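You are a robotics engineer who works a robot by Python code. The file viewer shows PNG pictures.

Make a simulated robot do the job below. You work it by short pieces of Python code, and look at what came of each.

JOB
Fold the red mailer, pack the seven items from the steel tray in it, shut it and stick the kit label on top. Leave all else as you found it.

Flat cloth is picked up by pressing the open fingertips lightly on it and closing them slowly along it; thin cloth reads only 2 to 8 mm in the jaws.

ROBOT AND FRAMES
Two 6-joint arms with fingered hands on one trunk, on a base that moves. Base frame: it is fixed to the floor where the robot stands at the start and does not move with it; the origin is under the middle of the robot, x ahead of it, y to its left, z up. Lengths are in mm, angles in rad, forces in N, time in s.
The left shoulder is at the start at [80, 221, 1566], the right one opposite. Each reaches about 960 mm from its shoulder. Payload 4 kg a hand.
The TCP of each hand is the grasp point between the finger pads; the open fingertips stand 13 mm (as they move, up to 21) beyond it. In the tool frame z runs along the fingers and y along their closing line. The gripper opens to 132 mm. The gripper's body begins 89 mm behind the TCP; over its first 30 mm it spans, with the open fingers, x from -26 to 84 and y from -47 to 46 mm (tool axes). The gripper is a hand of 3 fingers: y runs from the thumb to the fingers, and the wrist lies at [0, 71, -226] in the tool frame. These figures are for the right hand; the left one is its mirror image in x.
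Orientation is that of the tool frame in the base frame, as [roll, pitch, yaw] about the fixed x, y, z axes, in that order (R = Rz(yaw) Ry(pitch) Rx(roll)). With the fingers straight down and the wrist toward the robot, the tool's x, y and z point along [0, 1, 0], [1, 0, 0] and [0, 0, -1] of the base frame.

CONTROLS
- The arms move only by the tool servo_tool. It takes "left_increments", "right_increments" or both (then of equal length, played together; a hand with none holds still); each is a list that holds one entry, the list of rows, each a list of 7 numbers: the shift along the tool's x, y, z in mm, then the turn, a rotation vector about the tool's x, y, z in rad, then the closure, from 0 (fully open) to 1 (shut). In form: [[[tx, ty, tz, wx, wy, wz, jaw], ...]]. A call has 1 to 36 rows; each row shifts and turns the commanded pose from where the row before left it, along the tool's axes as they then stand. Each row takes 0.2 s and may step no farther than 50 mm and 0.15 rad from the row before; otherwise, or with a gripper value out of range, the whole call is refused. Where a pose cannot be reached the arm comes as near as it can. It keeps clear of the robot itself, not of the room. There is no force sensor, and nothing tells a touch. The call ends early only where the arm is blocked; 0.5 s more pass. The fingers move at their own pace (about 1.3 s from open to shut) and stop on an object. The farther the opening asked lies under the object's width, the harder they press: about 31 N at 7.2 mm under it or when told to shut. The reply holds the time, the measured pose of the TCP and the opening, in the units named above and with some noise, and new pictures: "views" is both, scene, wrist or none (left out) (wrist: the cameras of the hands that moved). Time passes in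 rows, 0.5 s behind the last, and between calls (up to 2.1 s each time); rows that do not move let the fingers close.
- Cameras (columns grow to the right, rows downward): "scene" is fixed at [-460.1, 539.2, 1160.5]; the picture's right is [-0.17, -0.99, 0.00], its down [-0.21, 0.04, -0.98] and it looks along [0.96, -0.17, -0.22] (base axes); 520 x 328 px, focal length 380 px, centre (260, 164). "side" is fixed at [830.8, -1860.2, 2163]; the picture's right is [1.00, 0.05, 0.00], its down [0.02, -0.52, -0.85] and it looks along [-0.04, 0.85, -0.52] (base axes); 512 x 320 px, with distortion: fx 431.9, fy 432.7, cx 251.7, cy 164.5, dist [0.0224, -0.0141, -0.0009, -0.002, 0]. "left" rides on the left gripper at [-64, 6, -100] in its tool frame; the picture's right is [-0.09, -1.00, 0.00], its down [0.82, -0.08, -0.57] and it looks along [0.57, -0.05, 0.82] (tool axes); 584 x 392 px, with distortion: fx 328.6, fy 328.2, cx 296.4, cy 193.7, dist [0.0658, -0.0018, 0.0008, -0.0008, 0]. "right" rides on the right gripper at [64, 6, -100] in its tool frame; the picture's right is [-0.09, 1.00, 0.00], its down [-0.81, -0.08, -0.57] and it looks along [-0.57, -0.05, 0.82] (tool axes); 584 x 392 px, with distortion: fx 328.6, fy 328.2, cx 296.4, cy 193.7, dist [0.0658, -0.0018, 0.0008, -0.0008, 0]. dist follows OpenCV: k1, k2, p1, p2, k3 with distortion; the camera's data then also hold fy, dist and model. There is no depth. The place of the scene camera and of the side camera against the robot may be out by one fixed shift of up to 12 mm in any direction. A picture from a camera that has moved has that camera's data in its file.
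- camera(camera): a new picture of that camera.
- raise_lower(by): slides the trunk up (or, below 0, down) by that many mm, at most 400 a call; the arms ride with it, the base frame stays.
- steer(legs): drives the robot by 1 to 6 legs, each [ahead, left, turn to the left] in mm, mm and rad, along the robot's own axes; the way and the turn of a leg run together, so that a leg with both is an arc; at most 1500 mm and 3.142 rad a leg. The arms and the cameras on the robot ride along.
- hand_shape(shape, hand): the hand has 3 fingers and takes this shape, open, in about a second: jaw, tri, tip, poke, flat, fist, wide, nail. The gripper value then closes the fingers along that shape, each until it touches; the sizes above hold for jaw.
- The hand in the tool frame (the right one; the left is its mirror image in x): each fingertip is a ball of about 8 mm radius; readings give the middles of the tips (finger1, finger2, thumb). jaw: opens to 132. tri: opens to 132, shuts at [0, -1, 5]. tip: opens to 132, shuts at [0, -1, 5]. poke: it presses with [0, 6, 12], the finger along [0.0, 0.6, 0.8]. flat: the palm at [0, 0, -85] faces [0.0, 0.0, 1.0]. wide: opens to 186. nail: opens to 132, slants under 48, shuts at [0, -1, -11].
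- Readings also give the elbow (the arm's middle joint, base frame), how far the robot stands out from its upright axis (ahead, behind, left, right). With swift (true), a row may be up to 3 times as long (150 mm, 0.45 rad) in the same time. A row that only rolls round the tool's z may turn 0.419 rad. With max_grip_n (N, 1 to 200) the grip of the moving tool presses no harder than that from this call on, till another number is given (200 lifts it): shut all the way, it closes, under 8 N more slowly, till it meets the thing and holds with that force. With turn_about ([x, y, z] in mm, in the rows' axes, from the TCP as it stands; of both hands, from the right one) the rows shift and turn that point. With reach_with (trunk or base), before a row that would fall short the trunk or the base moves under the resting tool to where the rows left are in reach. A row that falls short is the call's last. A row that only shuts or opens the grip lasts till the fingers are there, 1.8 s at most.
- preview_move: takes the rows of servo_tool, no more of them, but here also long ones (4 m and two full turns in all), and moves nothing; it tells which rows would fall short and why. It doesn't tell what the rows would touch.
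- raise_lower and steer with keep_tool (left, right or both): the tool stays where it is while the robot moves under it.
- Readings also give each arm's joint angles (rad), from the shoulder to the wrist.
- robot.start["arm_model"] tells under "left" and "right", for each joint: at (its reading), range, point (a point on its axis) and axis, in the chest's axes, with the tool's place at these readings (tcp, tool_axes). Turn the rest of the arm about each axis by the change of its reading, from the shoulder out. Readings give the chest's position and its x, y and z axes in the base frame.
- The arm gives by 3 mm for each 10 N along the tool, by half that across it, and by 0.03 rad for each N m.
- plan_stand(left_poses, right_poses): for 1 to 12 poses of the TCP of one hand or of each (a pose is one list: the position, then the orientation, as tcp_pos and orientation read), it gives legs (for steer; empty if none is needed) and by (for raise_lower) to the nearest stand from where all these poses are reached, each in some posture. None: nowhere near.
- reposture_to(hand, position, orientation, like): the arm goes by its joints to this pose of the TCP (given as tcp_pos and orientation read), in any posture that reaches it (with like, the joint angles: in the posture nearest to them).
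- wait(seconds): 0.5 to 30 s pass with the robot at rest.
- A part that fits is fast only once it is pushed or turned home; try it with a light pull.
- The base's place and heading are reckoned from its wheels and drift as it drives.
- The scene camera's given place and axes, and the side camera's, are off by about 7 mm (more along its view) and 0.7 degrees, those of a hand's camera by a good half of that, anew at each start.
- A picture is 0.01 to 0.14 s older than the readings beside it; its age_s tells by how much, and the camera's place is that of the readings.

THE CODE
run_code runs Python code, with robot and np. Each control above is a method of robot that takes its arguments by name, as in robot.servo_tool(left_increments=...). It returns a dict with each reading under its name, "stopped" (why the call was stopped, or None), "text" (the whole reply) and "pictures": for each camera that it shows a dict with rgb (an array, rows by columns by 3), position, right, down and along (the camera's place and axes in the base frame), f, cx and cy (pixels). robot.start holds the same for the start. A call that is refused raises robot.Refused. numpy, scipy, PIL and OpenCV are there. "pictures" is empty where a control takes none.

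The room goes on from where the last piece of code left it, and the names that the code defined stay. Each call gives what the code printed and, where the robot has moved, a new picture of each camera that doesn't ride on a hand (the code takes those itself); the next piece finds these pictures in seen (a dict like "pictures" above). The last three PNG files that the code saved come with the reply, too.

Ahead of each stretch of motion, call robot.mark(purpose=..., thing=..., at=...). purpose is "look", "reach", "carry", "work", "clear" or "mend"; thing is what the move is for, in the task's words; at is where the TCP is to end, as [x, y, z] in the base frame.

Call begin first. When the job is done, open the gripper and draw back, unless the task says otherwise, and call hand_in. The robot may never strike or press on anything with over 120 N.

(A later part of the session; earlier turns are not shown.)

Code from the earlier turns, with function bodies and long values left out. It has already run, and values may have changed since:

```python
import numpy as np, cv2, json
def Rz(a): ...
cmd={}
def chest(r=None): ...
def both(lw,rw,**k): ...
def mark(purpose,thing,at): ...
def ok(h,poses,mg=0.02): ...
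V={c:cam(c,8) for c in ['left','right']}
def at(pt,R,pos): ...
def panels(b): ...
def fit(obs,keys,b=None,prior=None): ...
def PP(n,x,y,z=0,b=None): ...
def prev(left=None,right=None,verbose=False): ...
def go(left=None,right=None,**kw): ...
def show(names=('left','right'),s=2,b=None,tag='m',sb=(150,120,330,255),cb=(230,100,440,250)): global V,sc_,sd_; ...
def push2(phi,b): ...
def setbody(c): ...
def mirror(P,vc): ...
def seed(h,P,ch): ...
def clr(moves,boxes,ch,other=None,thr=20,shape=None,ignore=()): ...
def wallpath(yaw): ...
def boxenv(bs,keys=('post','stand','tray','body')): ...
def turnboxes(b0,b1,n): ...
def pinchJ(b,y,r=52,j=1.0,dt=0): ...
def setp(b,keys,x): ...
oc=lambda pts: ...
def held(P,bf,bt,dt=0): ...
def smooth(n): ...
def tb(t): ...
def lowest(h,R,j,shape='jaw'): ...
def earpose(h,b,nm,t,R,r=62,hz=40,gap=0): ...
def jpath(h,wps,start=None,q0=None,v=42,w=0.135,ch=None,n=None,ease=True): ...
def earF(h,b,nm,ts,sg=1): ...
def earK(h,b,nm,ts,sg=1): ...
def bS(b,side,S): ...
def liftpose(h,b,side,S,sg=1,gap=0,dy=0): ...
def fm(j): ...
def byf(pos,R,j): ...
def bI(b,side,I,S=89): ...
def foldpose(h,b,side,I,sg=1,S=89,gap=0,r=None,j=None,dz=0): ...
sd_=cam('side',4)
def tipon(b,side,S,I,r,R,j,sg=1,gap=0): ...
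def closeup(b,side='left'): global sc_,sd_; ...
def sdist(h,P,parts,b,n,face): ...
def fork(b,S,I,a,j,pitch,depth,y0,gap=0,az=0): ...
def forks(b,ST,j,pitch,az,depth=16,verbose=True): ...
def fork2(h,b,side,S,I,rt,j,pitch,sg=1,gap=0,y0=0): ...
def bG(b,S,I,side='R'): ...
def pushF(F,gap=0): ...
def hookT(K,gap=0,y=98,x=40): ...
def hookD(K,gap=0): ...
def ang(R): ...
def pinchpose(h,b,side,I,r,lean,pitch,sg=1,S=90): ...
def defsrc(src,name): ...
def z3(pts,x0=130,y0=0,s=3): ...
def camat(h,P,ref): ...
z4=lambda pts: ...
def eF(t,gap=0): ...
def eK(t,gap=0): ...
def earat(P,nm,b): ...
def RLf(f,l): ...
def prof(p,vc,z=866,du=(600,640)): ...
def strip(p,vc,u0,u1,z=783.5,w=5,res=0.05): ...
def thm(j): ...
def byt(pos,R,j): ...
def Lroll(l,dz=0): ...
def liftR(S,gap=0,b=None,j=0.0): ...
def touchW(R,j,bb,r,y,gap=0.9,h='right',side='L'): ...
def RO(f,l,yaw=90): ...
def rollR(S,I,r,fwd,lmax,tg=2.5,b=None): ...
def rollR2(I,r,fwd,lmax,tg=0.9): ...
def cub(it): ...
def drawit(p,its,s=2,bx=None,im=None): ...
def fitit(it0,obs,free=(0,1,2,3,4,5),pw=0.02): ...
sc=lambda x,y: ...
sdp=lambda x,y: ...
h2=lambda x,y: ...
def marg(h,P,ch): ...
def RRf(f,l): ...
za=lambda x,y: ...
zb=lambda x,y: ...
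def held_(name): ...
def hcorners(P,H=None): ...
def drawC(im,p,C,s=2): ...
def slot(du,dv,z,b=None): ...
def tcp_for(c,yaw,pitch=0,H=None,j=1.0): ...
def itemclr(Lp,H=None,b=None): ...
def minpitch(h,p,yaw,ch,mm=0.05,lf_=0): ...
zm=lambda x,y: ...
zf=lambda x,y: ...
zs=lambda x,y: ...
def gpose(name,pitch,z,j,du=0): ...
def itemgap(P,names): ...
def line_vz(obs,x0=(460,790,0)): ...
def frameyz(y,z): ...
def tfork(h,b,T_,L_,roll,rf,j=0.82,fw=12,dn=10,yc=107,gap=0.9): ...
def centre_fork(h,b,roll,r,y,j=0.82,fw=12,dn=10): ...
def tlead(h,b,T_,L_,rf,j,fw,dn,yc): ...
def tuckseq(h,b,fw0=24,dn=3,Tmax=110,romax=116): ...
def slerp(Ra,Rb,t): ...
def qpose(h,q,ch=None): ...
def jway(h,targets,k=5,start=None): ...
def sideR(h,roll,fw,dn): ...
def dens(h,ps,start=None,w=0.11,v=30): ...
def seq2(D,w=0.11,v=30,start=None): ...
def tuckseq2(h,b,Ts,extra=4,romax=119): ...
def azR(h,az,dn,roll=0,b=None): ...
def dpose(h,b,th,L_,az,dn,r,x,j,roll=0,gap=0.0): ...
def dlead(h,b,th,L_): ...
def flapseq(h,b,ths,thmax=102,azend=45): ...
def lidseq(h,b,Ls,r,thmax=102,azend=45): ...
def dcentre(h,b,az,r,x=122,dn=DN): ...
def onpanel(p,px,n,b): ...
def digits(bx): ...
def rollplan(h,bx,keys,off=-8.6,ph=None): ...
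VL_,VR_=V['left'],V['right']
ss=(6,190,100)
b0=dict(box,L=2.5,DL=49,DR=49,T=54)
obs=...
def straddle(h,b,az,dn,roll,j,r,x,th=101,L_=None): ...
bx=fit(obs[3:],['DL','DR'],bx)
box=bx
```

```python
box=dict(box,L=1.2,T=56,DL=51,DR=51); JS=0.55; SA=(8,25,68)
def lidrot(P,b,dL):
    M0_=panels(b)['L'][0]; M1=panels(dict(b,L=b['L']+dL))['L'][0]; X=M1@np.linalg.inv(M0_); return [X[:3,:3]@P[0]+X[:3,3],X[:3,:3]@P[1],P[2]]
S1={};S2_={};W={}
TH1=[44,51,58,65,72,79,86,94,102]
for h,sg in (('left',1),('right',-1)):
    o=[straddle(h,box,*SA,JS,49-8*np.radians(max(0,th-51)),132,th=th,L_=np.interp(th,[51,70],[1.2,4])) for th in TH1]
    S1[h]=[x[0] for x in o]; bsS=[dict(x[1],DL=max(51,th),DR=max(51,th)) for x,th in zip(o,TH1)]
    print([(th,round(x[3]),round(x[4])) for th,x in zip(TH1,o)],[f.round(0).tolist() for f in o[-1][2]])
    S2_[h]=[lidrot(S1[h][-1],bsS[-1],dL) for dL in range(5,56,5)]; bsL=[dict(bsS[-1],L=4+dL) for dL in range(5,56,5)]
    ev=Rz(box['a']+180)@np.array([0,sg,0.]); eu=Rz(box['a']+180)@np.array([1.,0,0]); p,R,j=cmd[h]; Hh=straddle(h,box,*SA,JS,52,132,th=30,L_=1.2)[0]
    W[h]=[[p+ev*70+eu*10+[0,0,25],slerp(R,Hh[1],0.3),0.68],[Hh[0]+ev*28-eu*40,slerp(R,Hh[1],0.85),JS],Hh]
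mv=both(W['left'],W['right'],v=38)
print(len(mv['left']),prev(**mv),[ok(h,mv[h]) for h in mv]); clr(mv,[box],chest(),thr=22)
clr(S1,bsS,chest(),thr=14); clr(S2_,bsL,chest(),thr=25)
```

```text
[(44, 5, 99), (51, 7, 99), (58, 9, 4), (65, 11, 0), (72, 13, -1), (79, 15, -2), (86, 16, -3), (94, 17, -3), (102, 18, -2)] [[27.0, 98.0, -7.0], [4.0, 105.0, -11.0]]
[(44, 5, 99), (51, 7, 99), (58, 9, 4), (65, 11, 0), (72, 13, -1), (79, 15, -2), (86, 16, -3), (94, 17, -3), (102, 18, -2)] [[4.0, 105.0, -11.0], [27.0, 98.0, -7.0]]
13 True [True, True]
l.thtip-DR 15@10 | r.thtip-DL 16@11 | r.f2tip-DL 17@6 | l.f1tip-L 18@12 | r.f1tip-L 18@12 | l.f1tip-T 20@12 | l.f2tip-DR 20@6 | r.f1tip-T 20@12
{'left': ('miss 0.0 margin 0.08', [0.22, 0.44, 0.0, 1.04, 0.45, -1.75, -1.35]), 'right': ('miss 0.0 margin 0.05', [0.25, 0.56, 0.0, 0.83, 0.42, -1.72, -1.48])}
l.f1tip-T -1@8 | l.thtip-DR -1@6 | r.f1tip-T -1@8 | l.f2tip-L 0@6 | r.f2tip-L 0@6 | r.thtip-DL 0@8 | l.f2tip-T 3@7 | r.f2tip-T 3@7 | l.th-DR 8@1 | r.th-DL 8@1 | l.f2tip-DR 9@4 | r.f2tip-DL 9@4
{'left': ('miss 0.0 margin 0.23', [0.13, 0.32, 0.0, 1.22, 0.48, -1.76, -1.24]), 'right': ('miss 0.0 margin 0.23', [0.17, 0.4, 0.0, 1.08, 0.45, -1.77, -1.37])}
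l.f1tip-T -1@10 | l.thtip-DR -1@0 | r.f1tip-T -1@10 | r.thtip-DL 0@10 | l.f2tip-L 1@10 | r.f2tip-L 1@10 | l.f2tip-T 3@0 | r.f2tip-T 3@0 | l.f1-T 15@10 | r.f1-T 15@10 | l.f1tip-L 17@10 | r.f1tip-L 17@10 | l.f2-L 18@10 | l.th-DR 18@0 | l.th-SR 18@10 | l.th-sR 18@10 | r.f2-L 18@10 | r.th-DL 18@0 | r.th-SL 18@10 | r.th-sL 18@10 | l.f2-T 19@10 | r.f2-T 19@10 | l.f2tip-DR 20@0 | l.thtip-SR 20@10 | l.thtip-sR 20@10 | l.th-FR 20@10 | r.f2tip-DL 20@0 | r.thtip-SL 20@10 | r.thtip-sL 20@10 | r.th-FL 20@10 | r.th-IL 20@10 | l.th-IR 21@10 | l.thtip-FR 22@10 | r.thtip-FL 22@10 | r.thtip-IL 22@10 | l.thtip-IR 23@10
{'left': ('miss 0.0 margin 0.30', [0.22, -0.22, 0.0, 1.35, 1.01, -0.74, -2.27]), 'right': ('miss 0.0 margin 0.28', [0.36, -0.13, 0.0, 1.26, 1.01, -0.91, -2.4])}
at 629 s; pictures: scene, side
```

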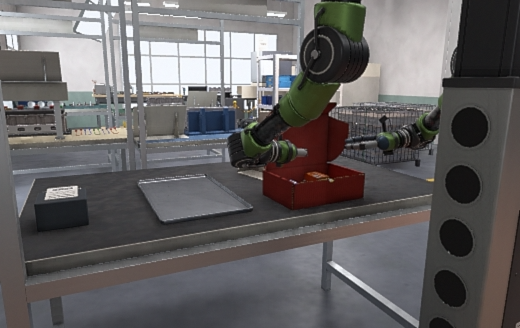

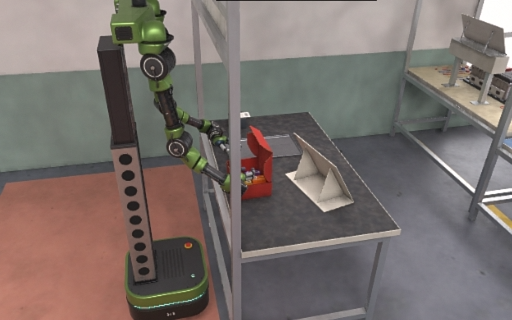

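```python
JS=0.50; SA=(8,25,66)
for h,sg in (('left',1),('right',-1)):
    o=[straddle(h,box,*SA,JS,50-8*np.radians(max(0,th-51)),131,th=th,L_=np.interp(th,[51,70],[1.2,4])) for th in TH1]
    S1[h]=[x[0] for x in o]; bsS=[dict(x[1],DL=max(51,th),DR=max(51,th)) for x,th in zip(o,TH1)]
    print([(th,round(x[3]),round(x[4])) for th,x in zip(TH1,o)],[f.round(0).tolist() for f in o[-1][2]])
    ev=Rz(box['a']+180)@np.array([0,sg,0.]); eu=Rz(box['a']+180)@np.array([1.,0,0]); p,R,j=cmd[h]; Hh=straddle(h,box,*SA,JS,52,131,th=33,L_=1.2)[0]
    W[h]=[[p+ev*70+eu*10+[0,0,22],slerp(R,Hh[1],0.35),0.66],[Hh[0]+ev*28-eu*40-[0,0,5],slerp(R,Hh[1],0.9),JS],Hh]
mv=both(W['left'],W['right'],v=38)
g=prev(**mv) and all(ok(h,mv[h]) for h in mv); print(len(mv['left']),g); clr(mv,[box],chest(),thr=20); clr(S1,bsS,chest(),thr=8)
if g:
    mark('mend','dust flaps and lid of the mailer (new grip)',S1['left'][1][0])
    go(**mv); show(sb=(190,100,330,215),cb=(220,70,400,215))
```

```text
[(44, 5, 99), (51, 7, 99), (58, 9, 9), (65, 11, 5), (72, 13, 4), (79, 15, 3), (86, 16, 3), (94, 17, 3), (102, 18, 3)] [[25.0, 96.0, -12.0], [2.0, 103.0, -16.0]]
[(44, 5, 99), (51, 7, 99), (58, 9, 9), (65, 11, 5), (72, 13, 4), (79, 15, 3), (86, 16, 3), (94, 17, 3), (102, 18, 3)] [[2.0, 103.0, -16.0], [25.0, 96.0, -12.0]]
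13 True
r.f2tip-DL 12@7 | l.thtip-DR 13@11 | r.thtip-DL 13@11 | l.f2tip-DR 15@7 | r.f1tip-DL 19@7
{'left': ('miss 0.0 margin 0.09', [0.21, 0.44, 0.0, 1.03, 0.46, -1.76, -1.32]), 'right': ('miss 0.0 margin 0.07', [0.24, 0.57, 0.0, 0.82, 0.42, -1.74, -1.45])}
l.thtip-DR -1@7 | r.thtip-DL -1@8 | l.f1tip-T 4@8 | r.f1tip-T 4@8 | l.f2tip-L 5@7 | r.f2tip-L 5@7 | l.f2tip-T 7@7 | r.f2tip-T 7@7
{'left': ('miss 0.0 margin 0.22', [0.13, 0.33, 0.0, 1.2, 0.49, -1.77, -1.22]), 'right': ('miss 0.0 margin 0.21', [0.17, 0.42, 0.0, 1.06, 0.45, -1.79, -1.35])}
{"left joints allow a turn about the tool's z of": [1.745, -0.873], "right joints allow a turn about the tool's z of": [0.524, -1.571]}
left [ 826.6  122.1 1033.1] err [-1.2  2.3  0.4] rot [-0.   0.1 -0. ] gap 64.7 q [ 0.22  0.42  0.    1.08  0.46 -1.79 -1.32]
right [ 843.9 -212.4 1034.1] err [1.4 0.1 1.4] rot [-0.   0.1  0.1] gap 64.4 q [ 0.24  0.54  0.    0.89  0.42 -1.77 -1.44]
t 632.5 chest [ 233.9  -39.6 1578.1] stopped None
at 633 s; pictures: scene, side, m1.png, m2.png
```

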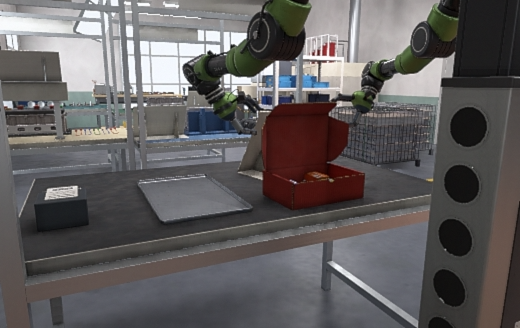

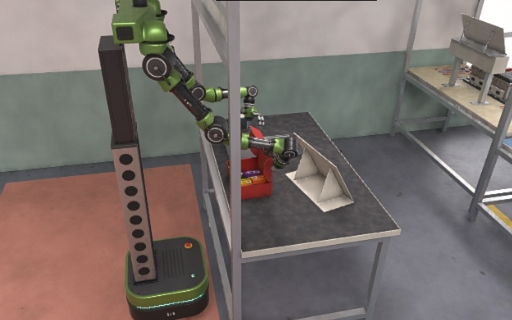

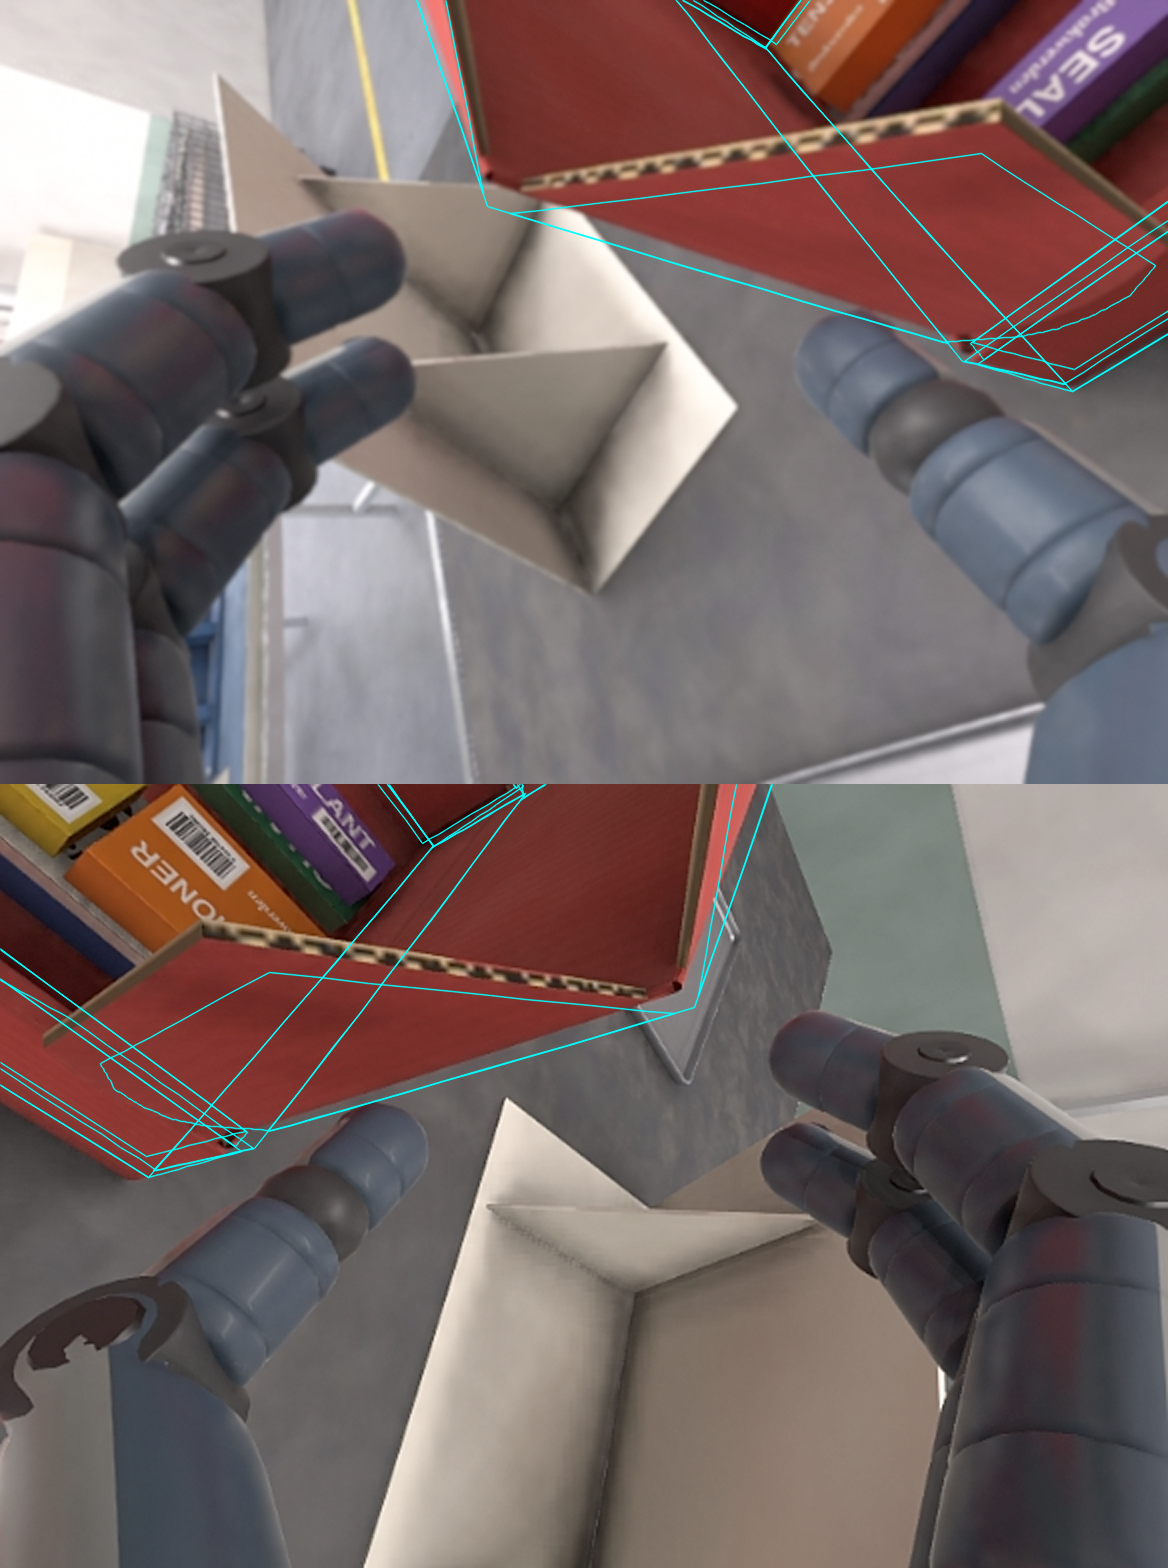

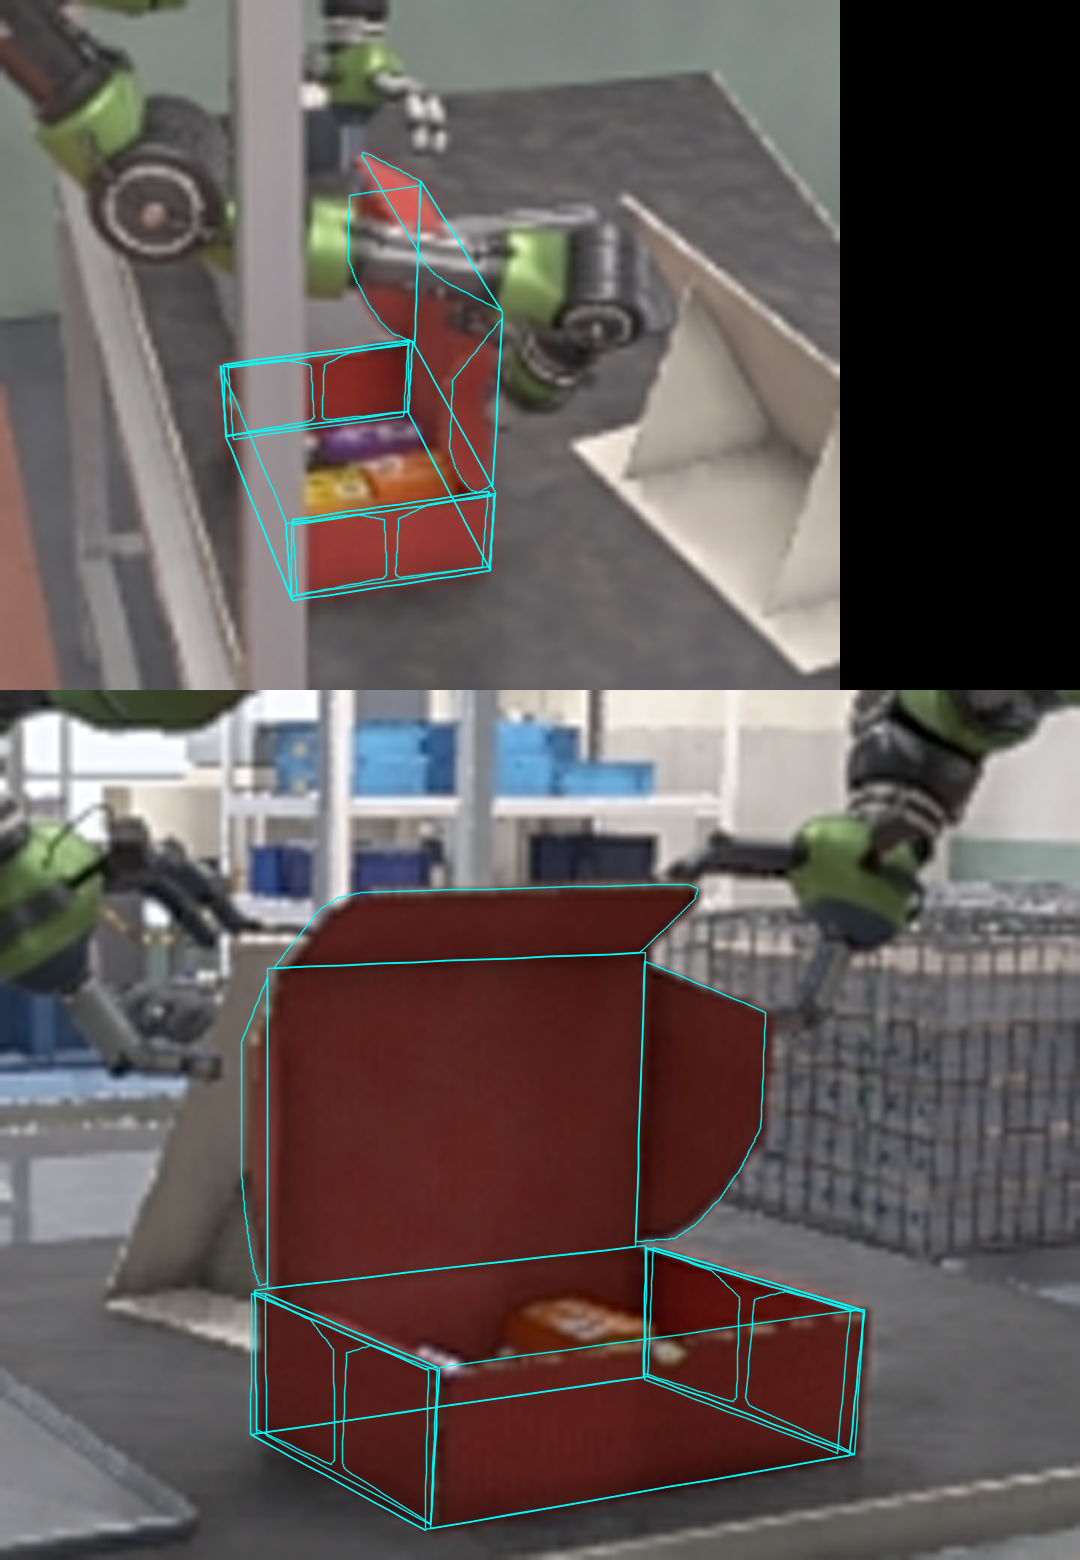

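```python
VL_,VR_=V['left'],V['right']
obs=[(VL_,2,'DR',[(73,-146,0)],[(1000,110)]),(VL_,2,'DR',[(0,-174,0),(73,-146,0)],[(530,184),(780,146)]),(VL_,2,'L',[(179,128,0)],[(488,176)]),(VL_,2,'L',[(0,128,0)],[(966,345)]),(VL_,2,'T',[(0,124,0),(60,124,0)],[(452,10),(478,140)]),
(VR_,2,'DL',[(73,146,0)],[(203,146)]),(VR_,2,'DL',[(0,174,0),(73,146,0)],[(635,208),(420,177)]),(VR_,2,'L',[(179,-128,0)],[(678,201)]),(VR_,2,'L',[(0,-128,0)],[(226,355)]),(VR_,2,'T',[(0,-124,0),(60,-124,0)],[(708,10),(685,170)])]
bx=fit(obs,['u','v','a','L','T','DL','DR'],box)
box=dict(box,L=bx['L'],T=bx['T'],DL=bx['DL'],DR=bx['DR']); box['c']=(box['c']+bx['c'])/2
TH1=[46,54,61,68,75,82,89,96,102]
for h in ('left','right'):
    o=[straddle(h,box,*SA,JS,50-8*np.radians(max(0,th-54)),131,th=th,L_=np.interp(th,[54,75],[box['L'],5])) for th in TH1]
    S1[h]=[x[0] for x in o]; bsS=[x[1] for x in o]
    S1[h]=[[P[0]+[0,-1.5 if h=='left' else 0,-0.8],P[1],P[2]] for P in S1[h]]
mark('work','dust flaps of the mailer (fold them in)',S1['left'][-1][0])
mv=seq2(S1,w=0.1,v=8); print(len(mv['left']))
go(**mv); show(b=bsS[-1],sb=(190,100,330,215),cb=(220,70,400,215))
```

```text
{'u': 734.8, 'v': -52.3, 'a': -178.4, 'L': 1.3, 'T': 53.7, 'DL': 51.1, 'DR': 52.2} rms px 2.39
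11
{"left joints allow a turn about the tool's z of": [1.745, -0.524], "right joints allow a turn about the tool's z of": [0.524, -1.745]}
left [ 795.1   68.9 1028.3] err [-0.2  1.6 -0.8] rot [ 0.   0.1 -0.1] gap 65.1 q [ 0.13  0.29  0.    1.25  0.49 -1.79 -1.21]
right [ 805.3 -166.4 1028.1] err [-0.4 -0.4 -1. ] rot [-0.3 -0.2  0.1] gap 64.9 q [ 0.17  0.37  0.    1.14  0.45 -1.81 -1.34]
t 635.3 chest [ 233.5  -39.8 1578.1] stopped None
at 635 s; pictures: scene, side, m1.png, m2.png
```

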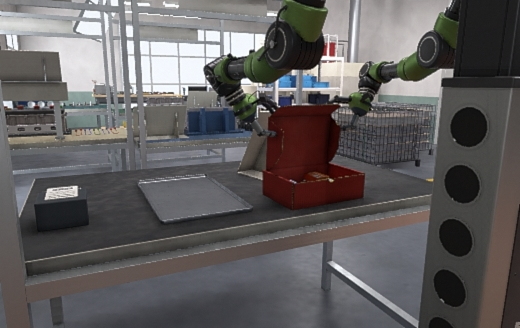

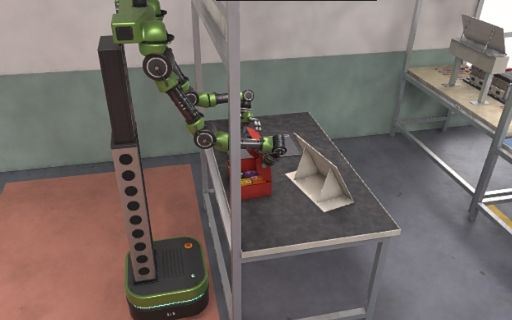

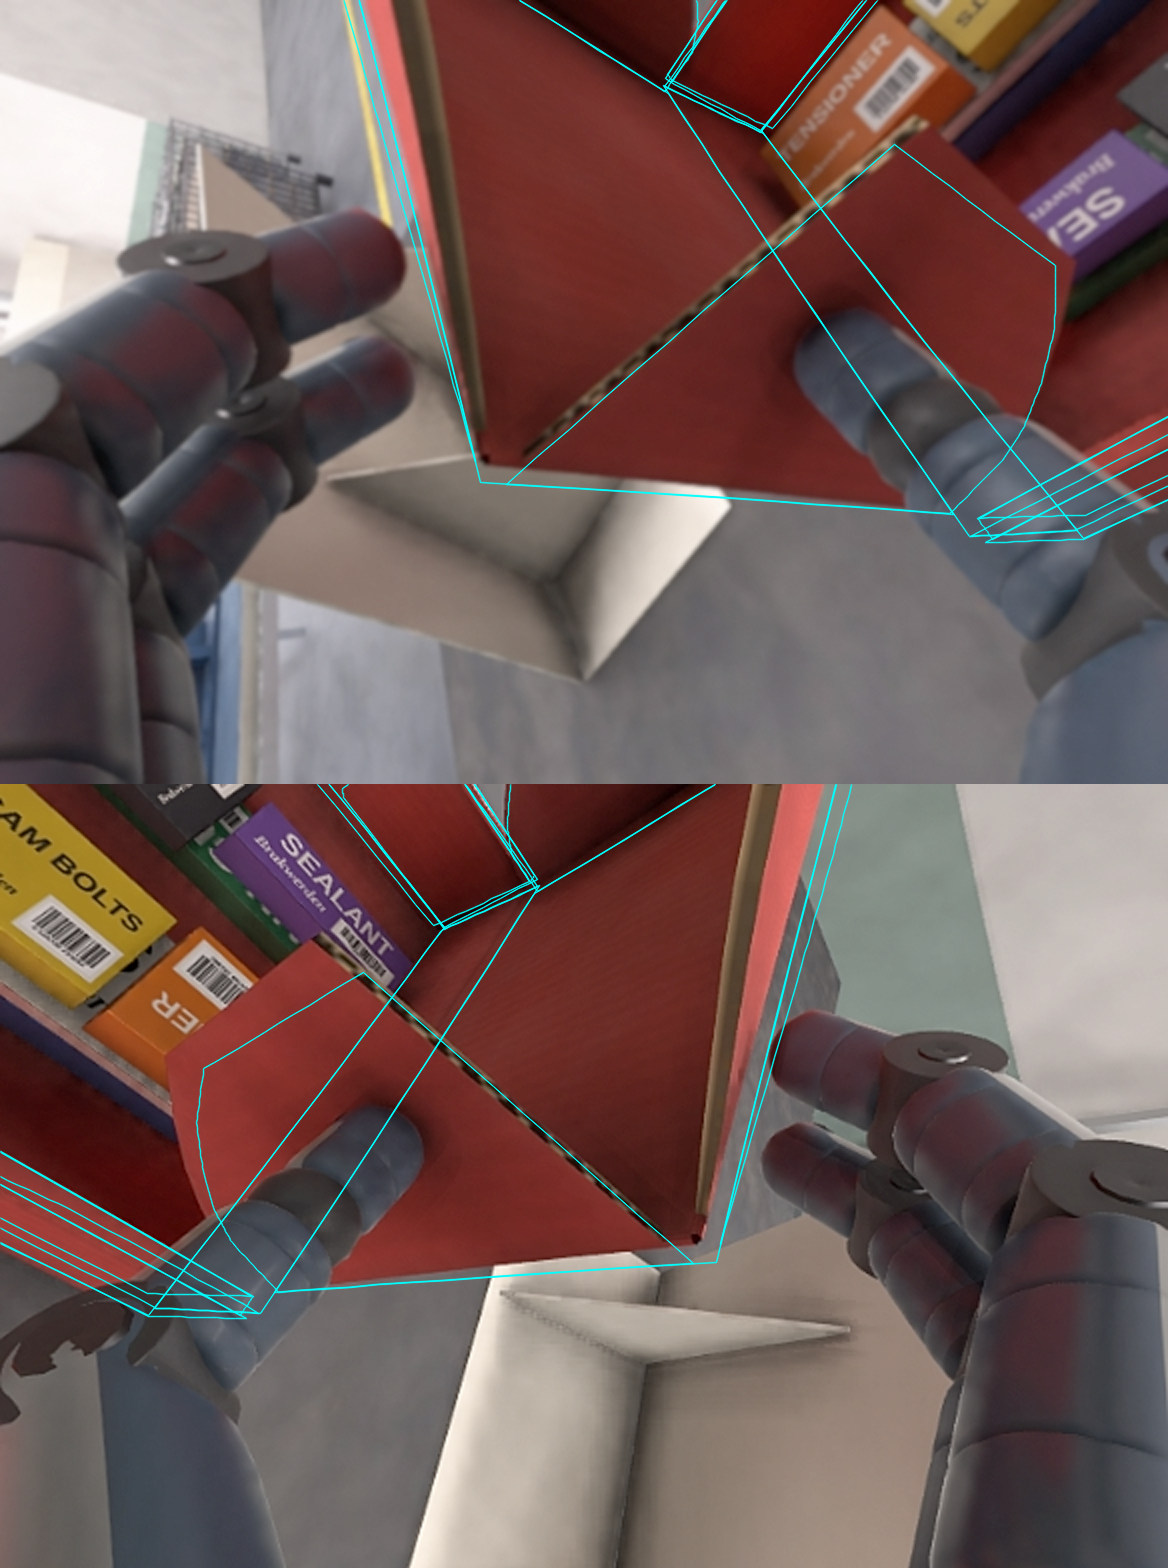

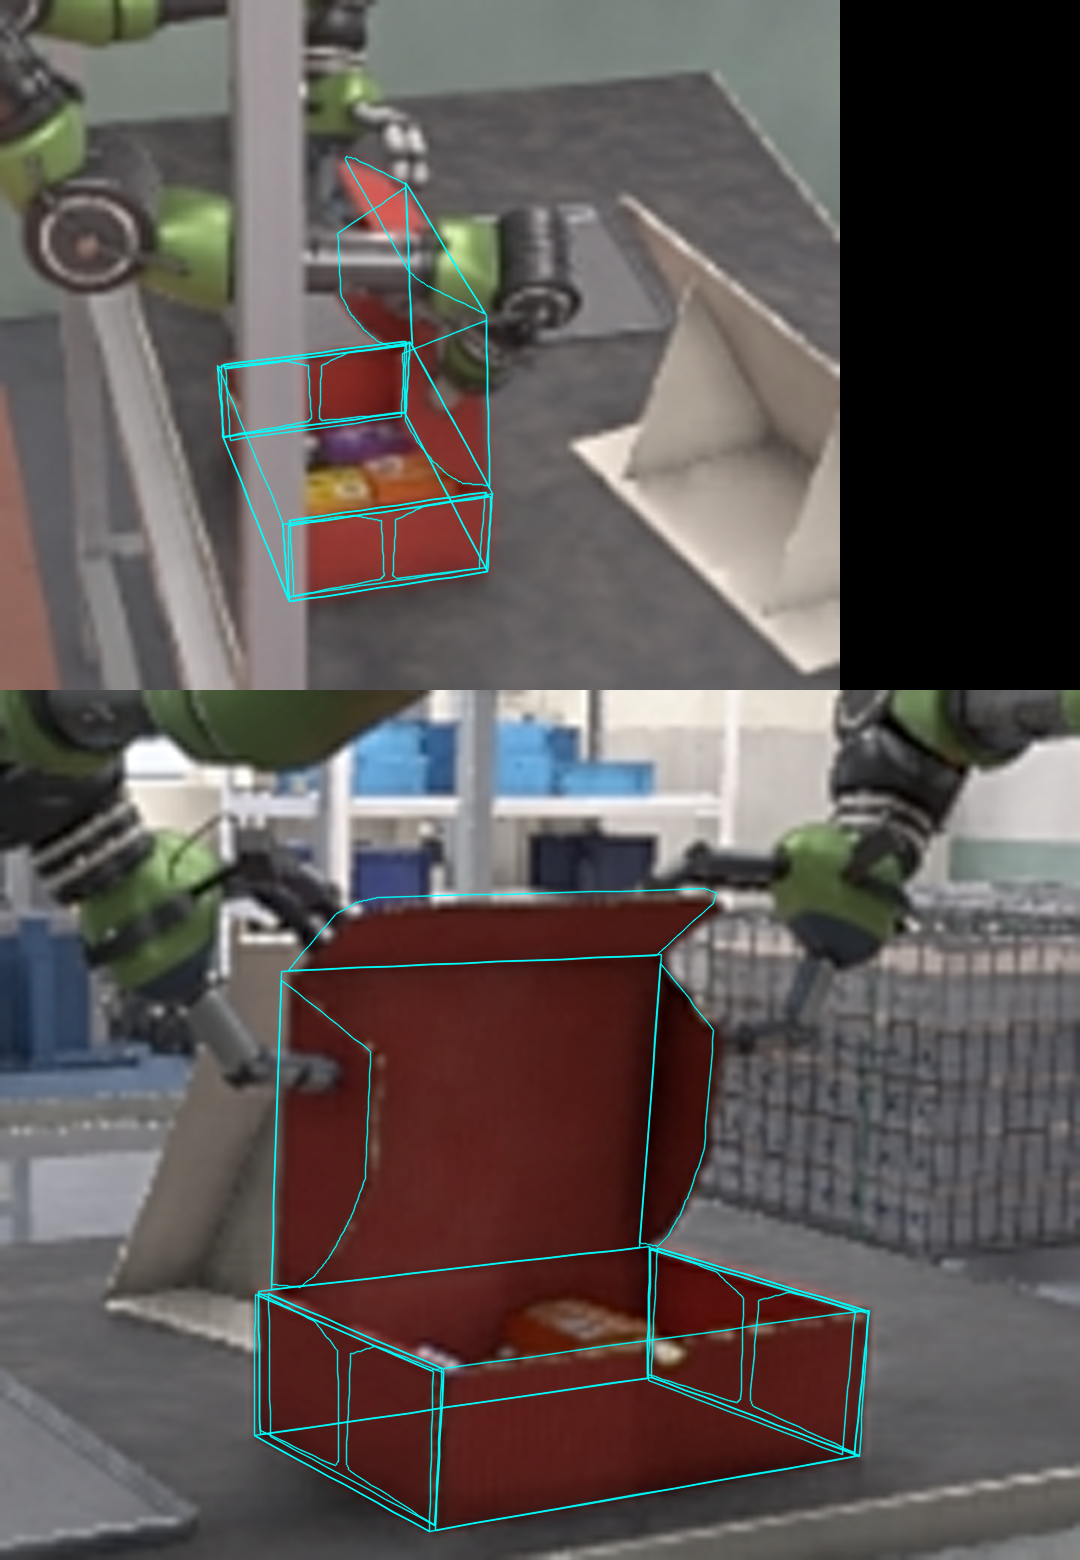

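```python
box['c']=np.array([739.5,-51.0,782.]); box['a']=-177.9
bS_=dict(box,L=5,DL=103,DR=103); G0={h:list(cmd[h]) for h in S1}
mark('work','lid of the mailer (shut it)',lidrot(G0['left'],bS_,55)[0])
mv=seq2({h:[lidrot(G0[h],bS_,dL) for dL in (3,6,10,14,18,22)] for h in G0},w=0.1,v=13); print(len(mv['left']))
go(**mv); show(b=dict(bS_,L=27),sb=(190,100,330,215),cb=(220,70,400,215))
```

```text
6
{"left joints allow a turn about the tool's z of": [1.222, -1.222], "right joints allow a turn about the tool's z of": [1.047, -1.222]}
left [ 738.6   65.8 1005.3] err [2.3 0.7 1.3] rot [-0.  -0.1  0.3] gap 65.9 q [ 0.16 -0.02  0.    1.55  0.52 -1.45 -1.43]
right [ 747.7 -168.2 1006.1] err [1.1 0.  1.4] rot [-0.4 -0.1  0.1] gap 66.1 q [ 0.23  0.06  0.    1.46  0.51 -1.52 -1.57]
t 637.2 chest [ 231.   -40.5 1578.2] stopped None
at 637 s; pictures: scene, side, m1.png, m2.png
```

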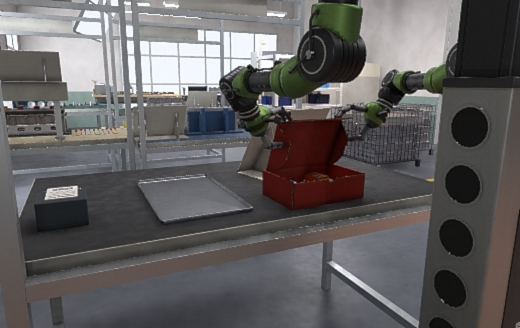

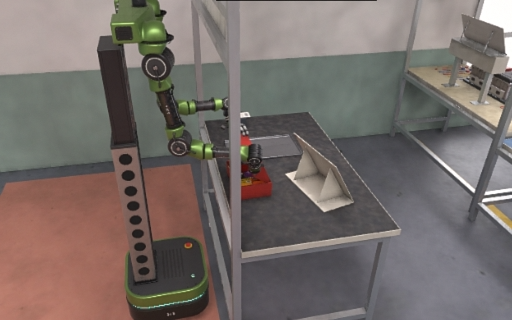

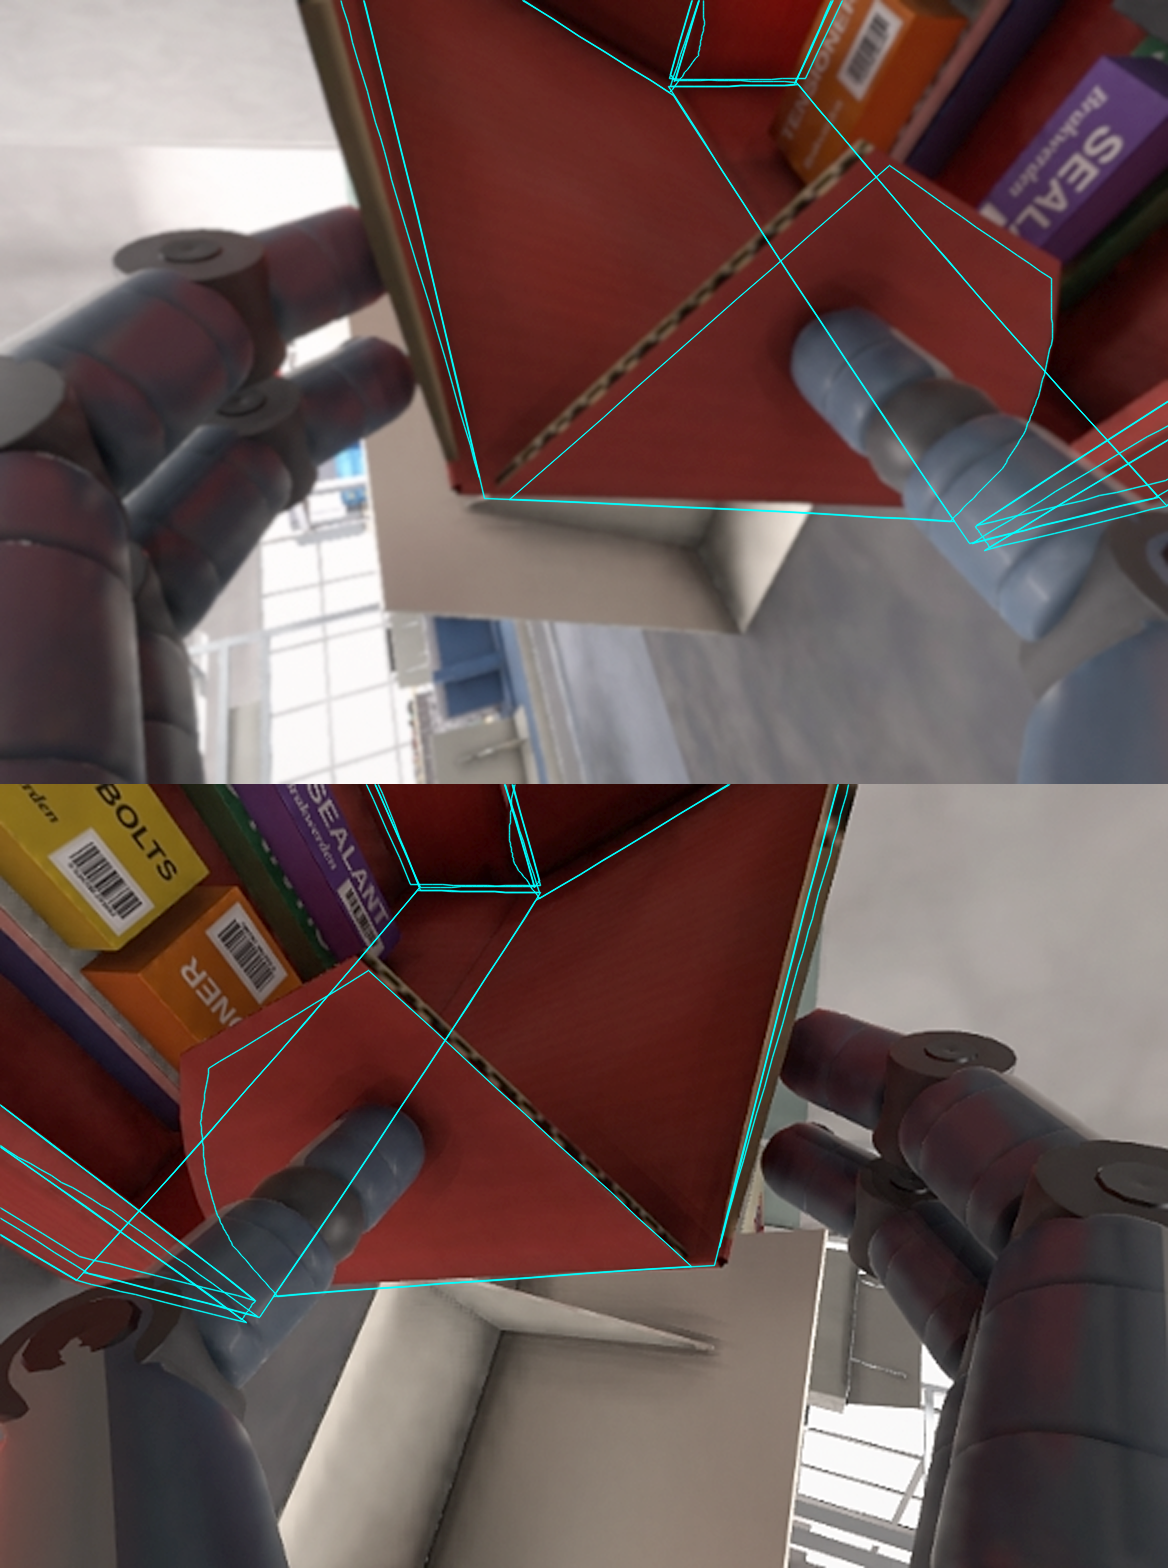

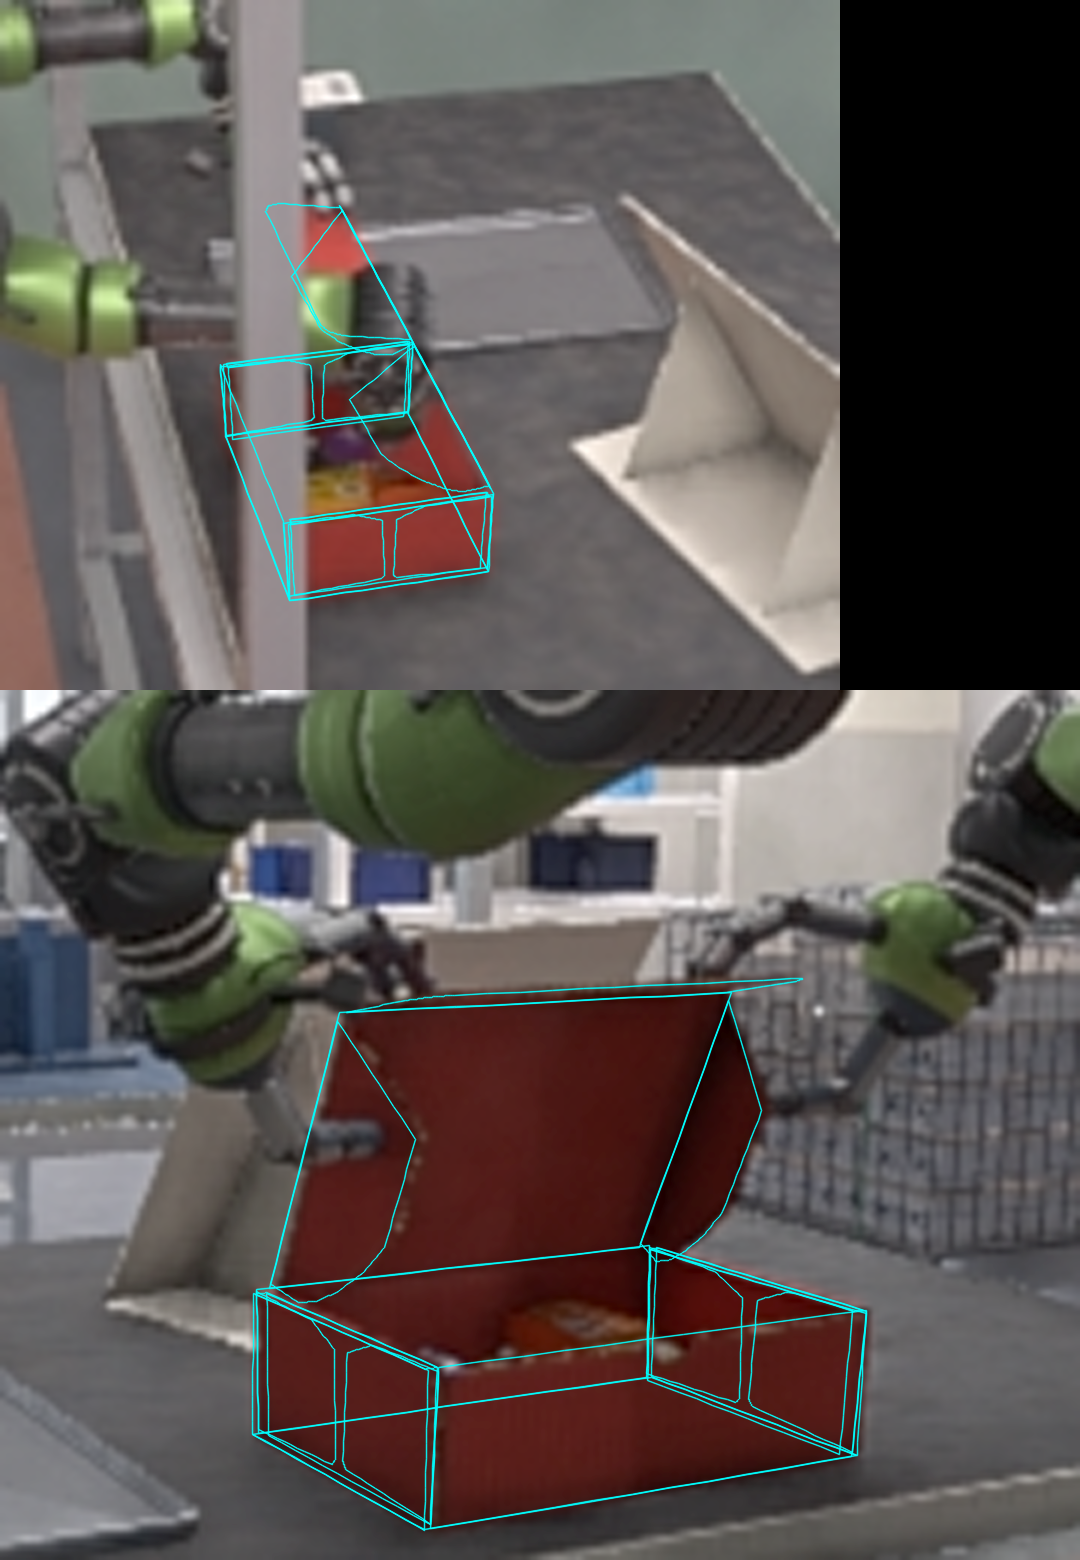

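```python
mv=seq2({h:[lidrot(G0[h],bS_,dL) for dL in (26,30,34,38,42,46,49,51)] for h in G0},w=0.1,v=13); print(len(mv['left']))
clr(mv,[dict(bS_,L=5+dL) for dL in (26,30,34,38,42,46,49,51)],chest(),thr=18,ignore=('T','L','DL','DR'))
go(**mv); show(b=dict(bS_,L=56),sb=(190,100,330,215),cb=(220,70,400,215))
```

```text
8

{'left': ('miss 0.0 margin 0.64', [0.22, -0.22, 0.0, 1.4, 0.88, -0.83, -2.08]), 'right': ('miss 0.0 margin 0.57', [0.34, -0.14, 0.0, 1.34, 0.88, -0.98, -2.21])}
{"left joints allow a turn about the tool's z of": [0.524, -2.443], "right joints allow a turn about the tool's z of": [2.269, -0.524]}
left [681.1  63.9 941.2] err [0.4 0.8 0.2] rot [-0.1  0.1 -0.1] gap 65.9 q [ 0.23 -0.23  0.    1.41  0.89 -0.84 -2.09]
right [ 691.6 -171.1  944.1] err [ 1.2 -0.9  1.6] rot [-0.4  0.  -0.3] gap 64.5 q [ 0.34 -0.16  0.    1.37  0.87 -0.98 -2.19]
t 639.6 chest [ 229.4  -39.1 1578.2] stopped None
at 640 s; pictures: scene, side, m1.png, m2.png
```

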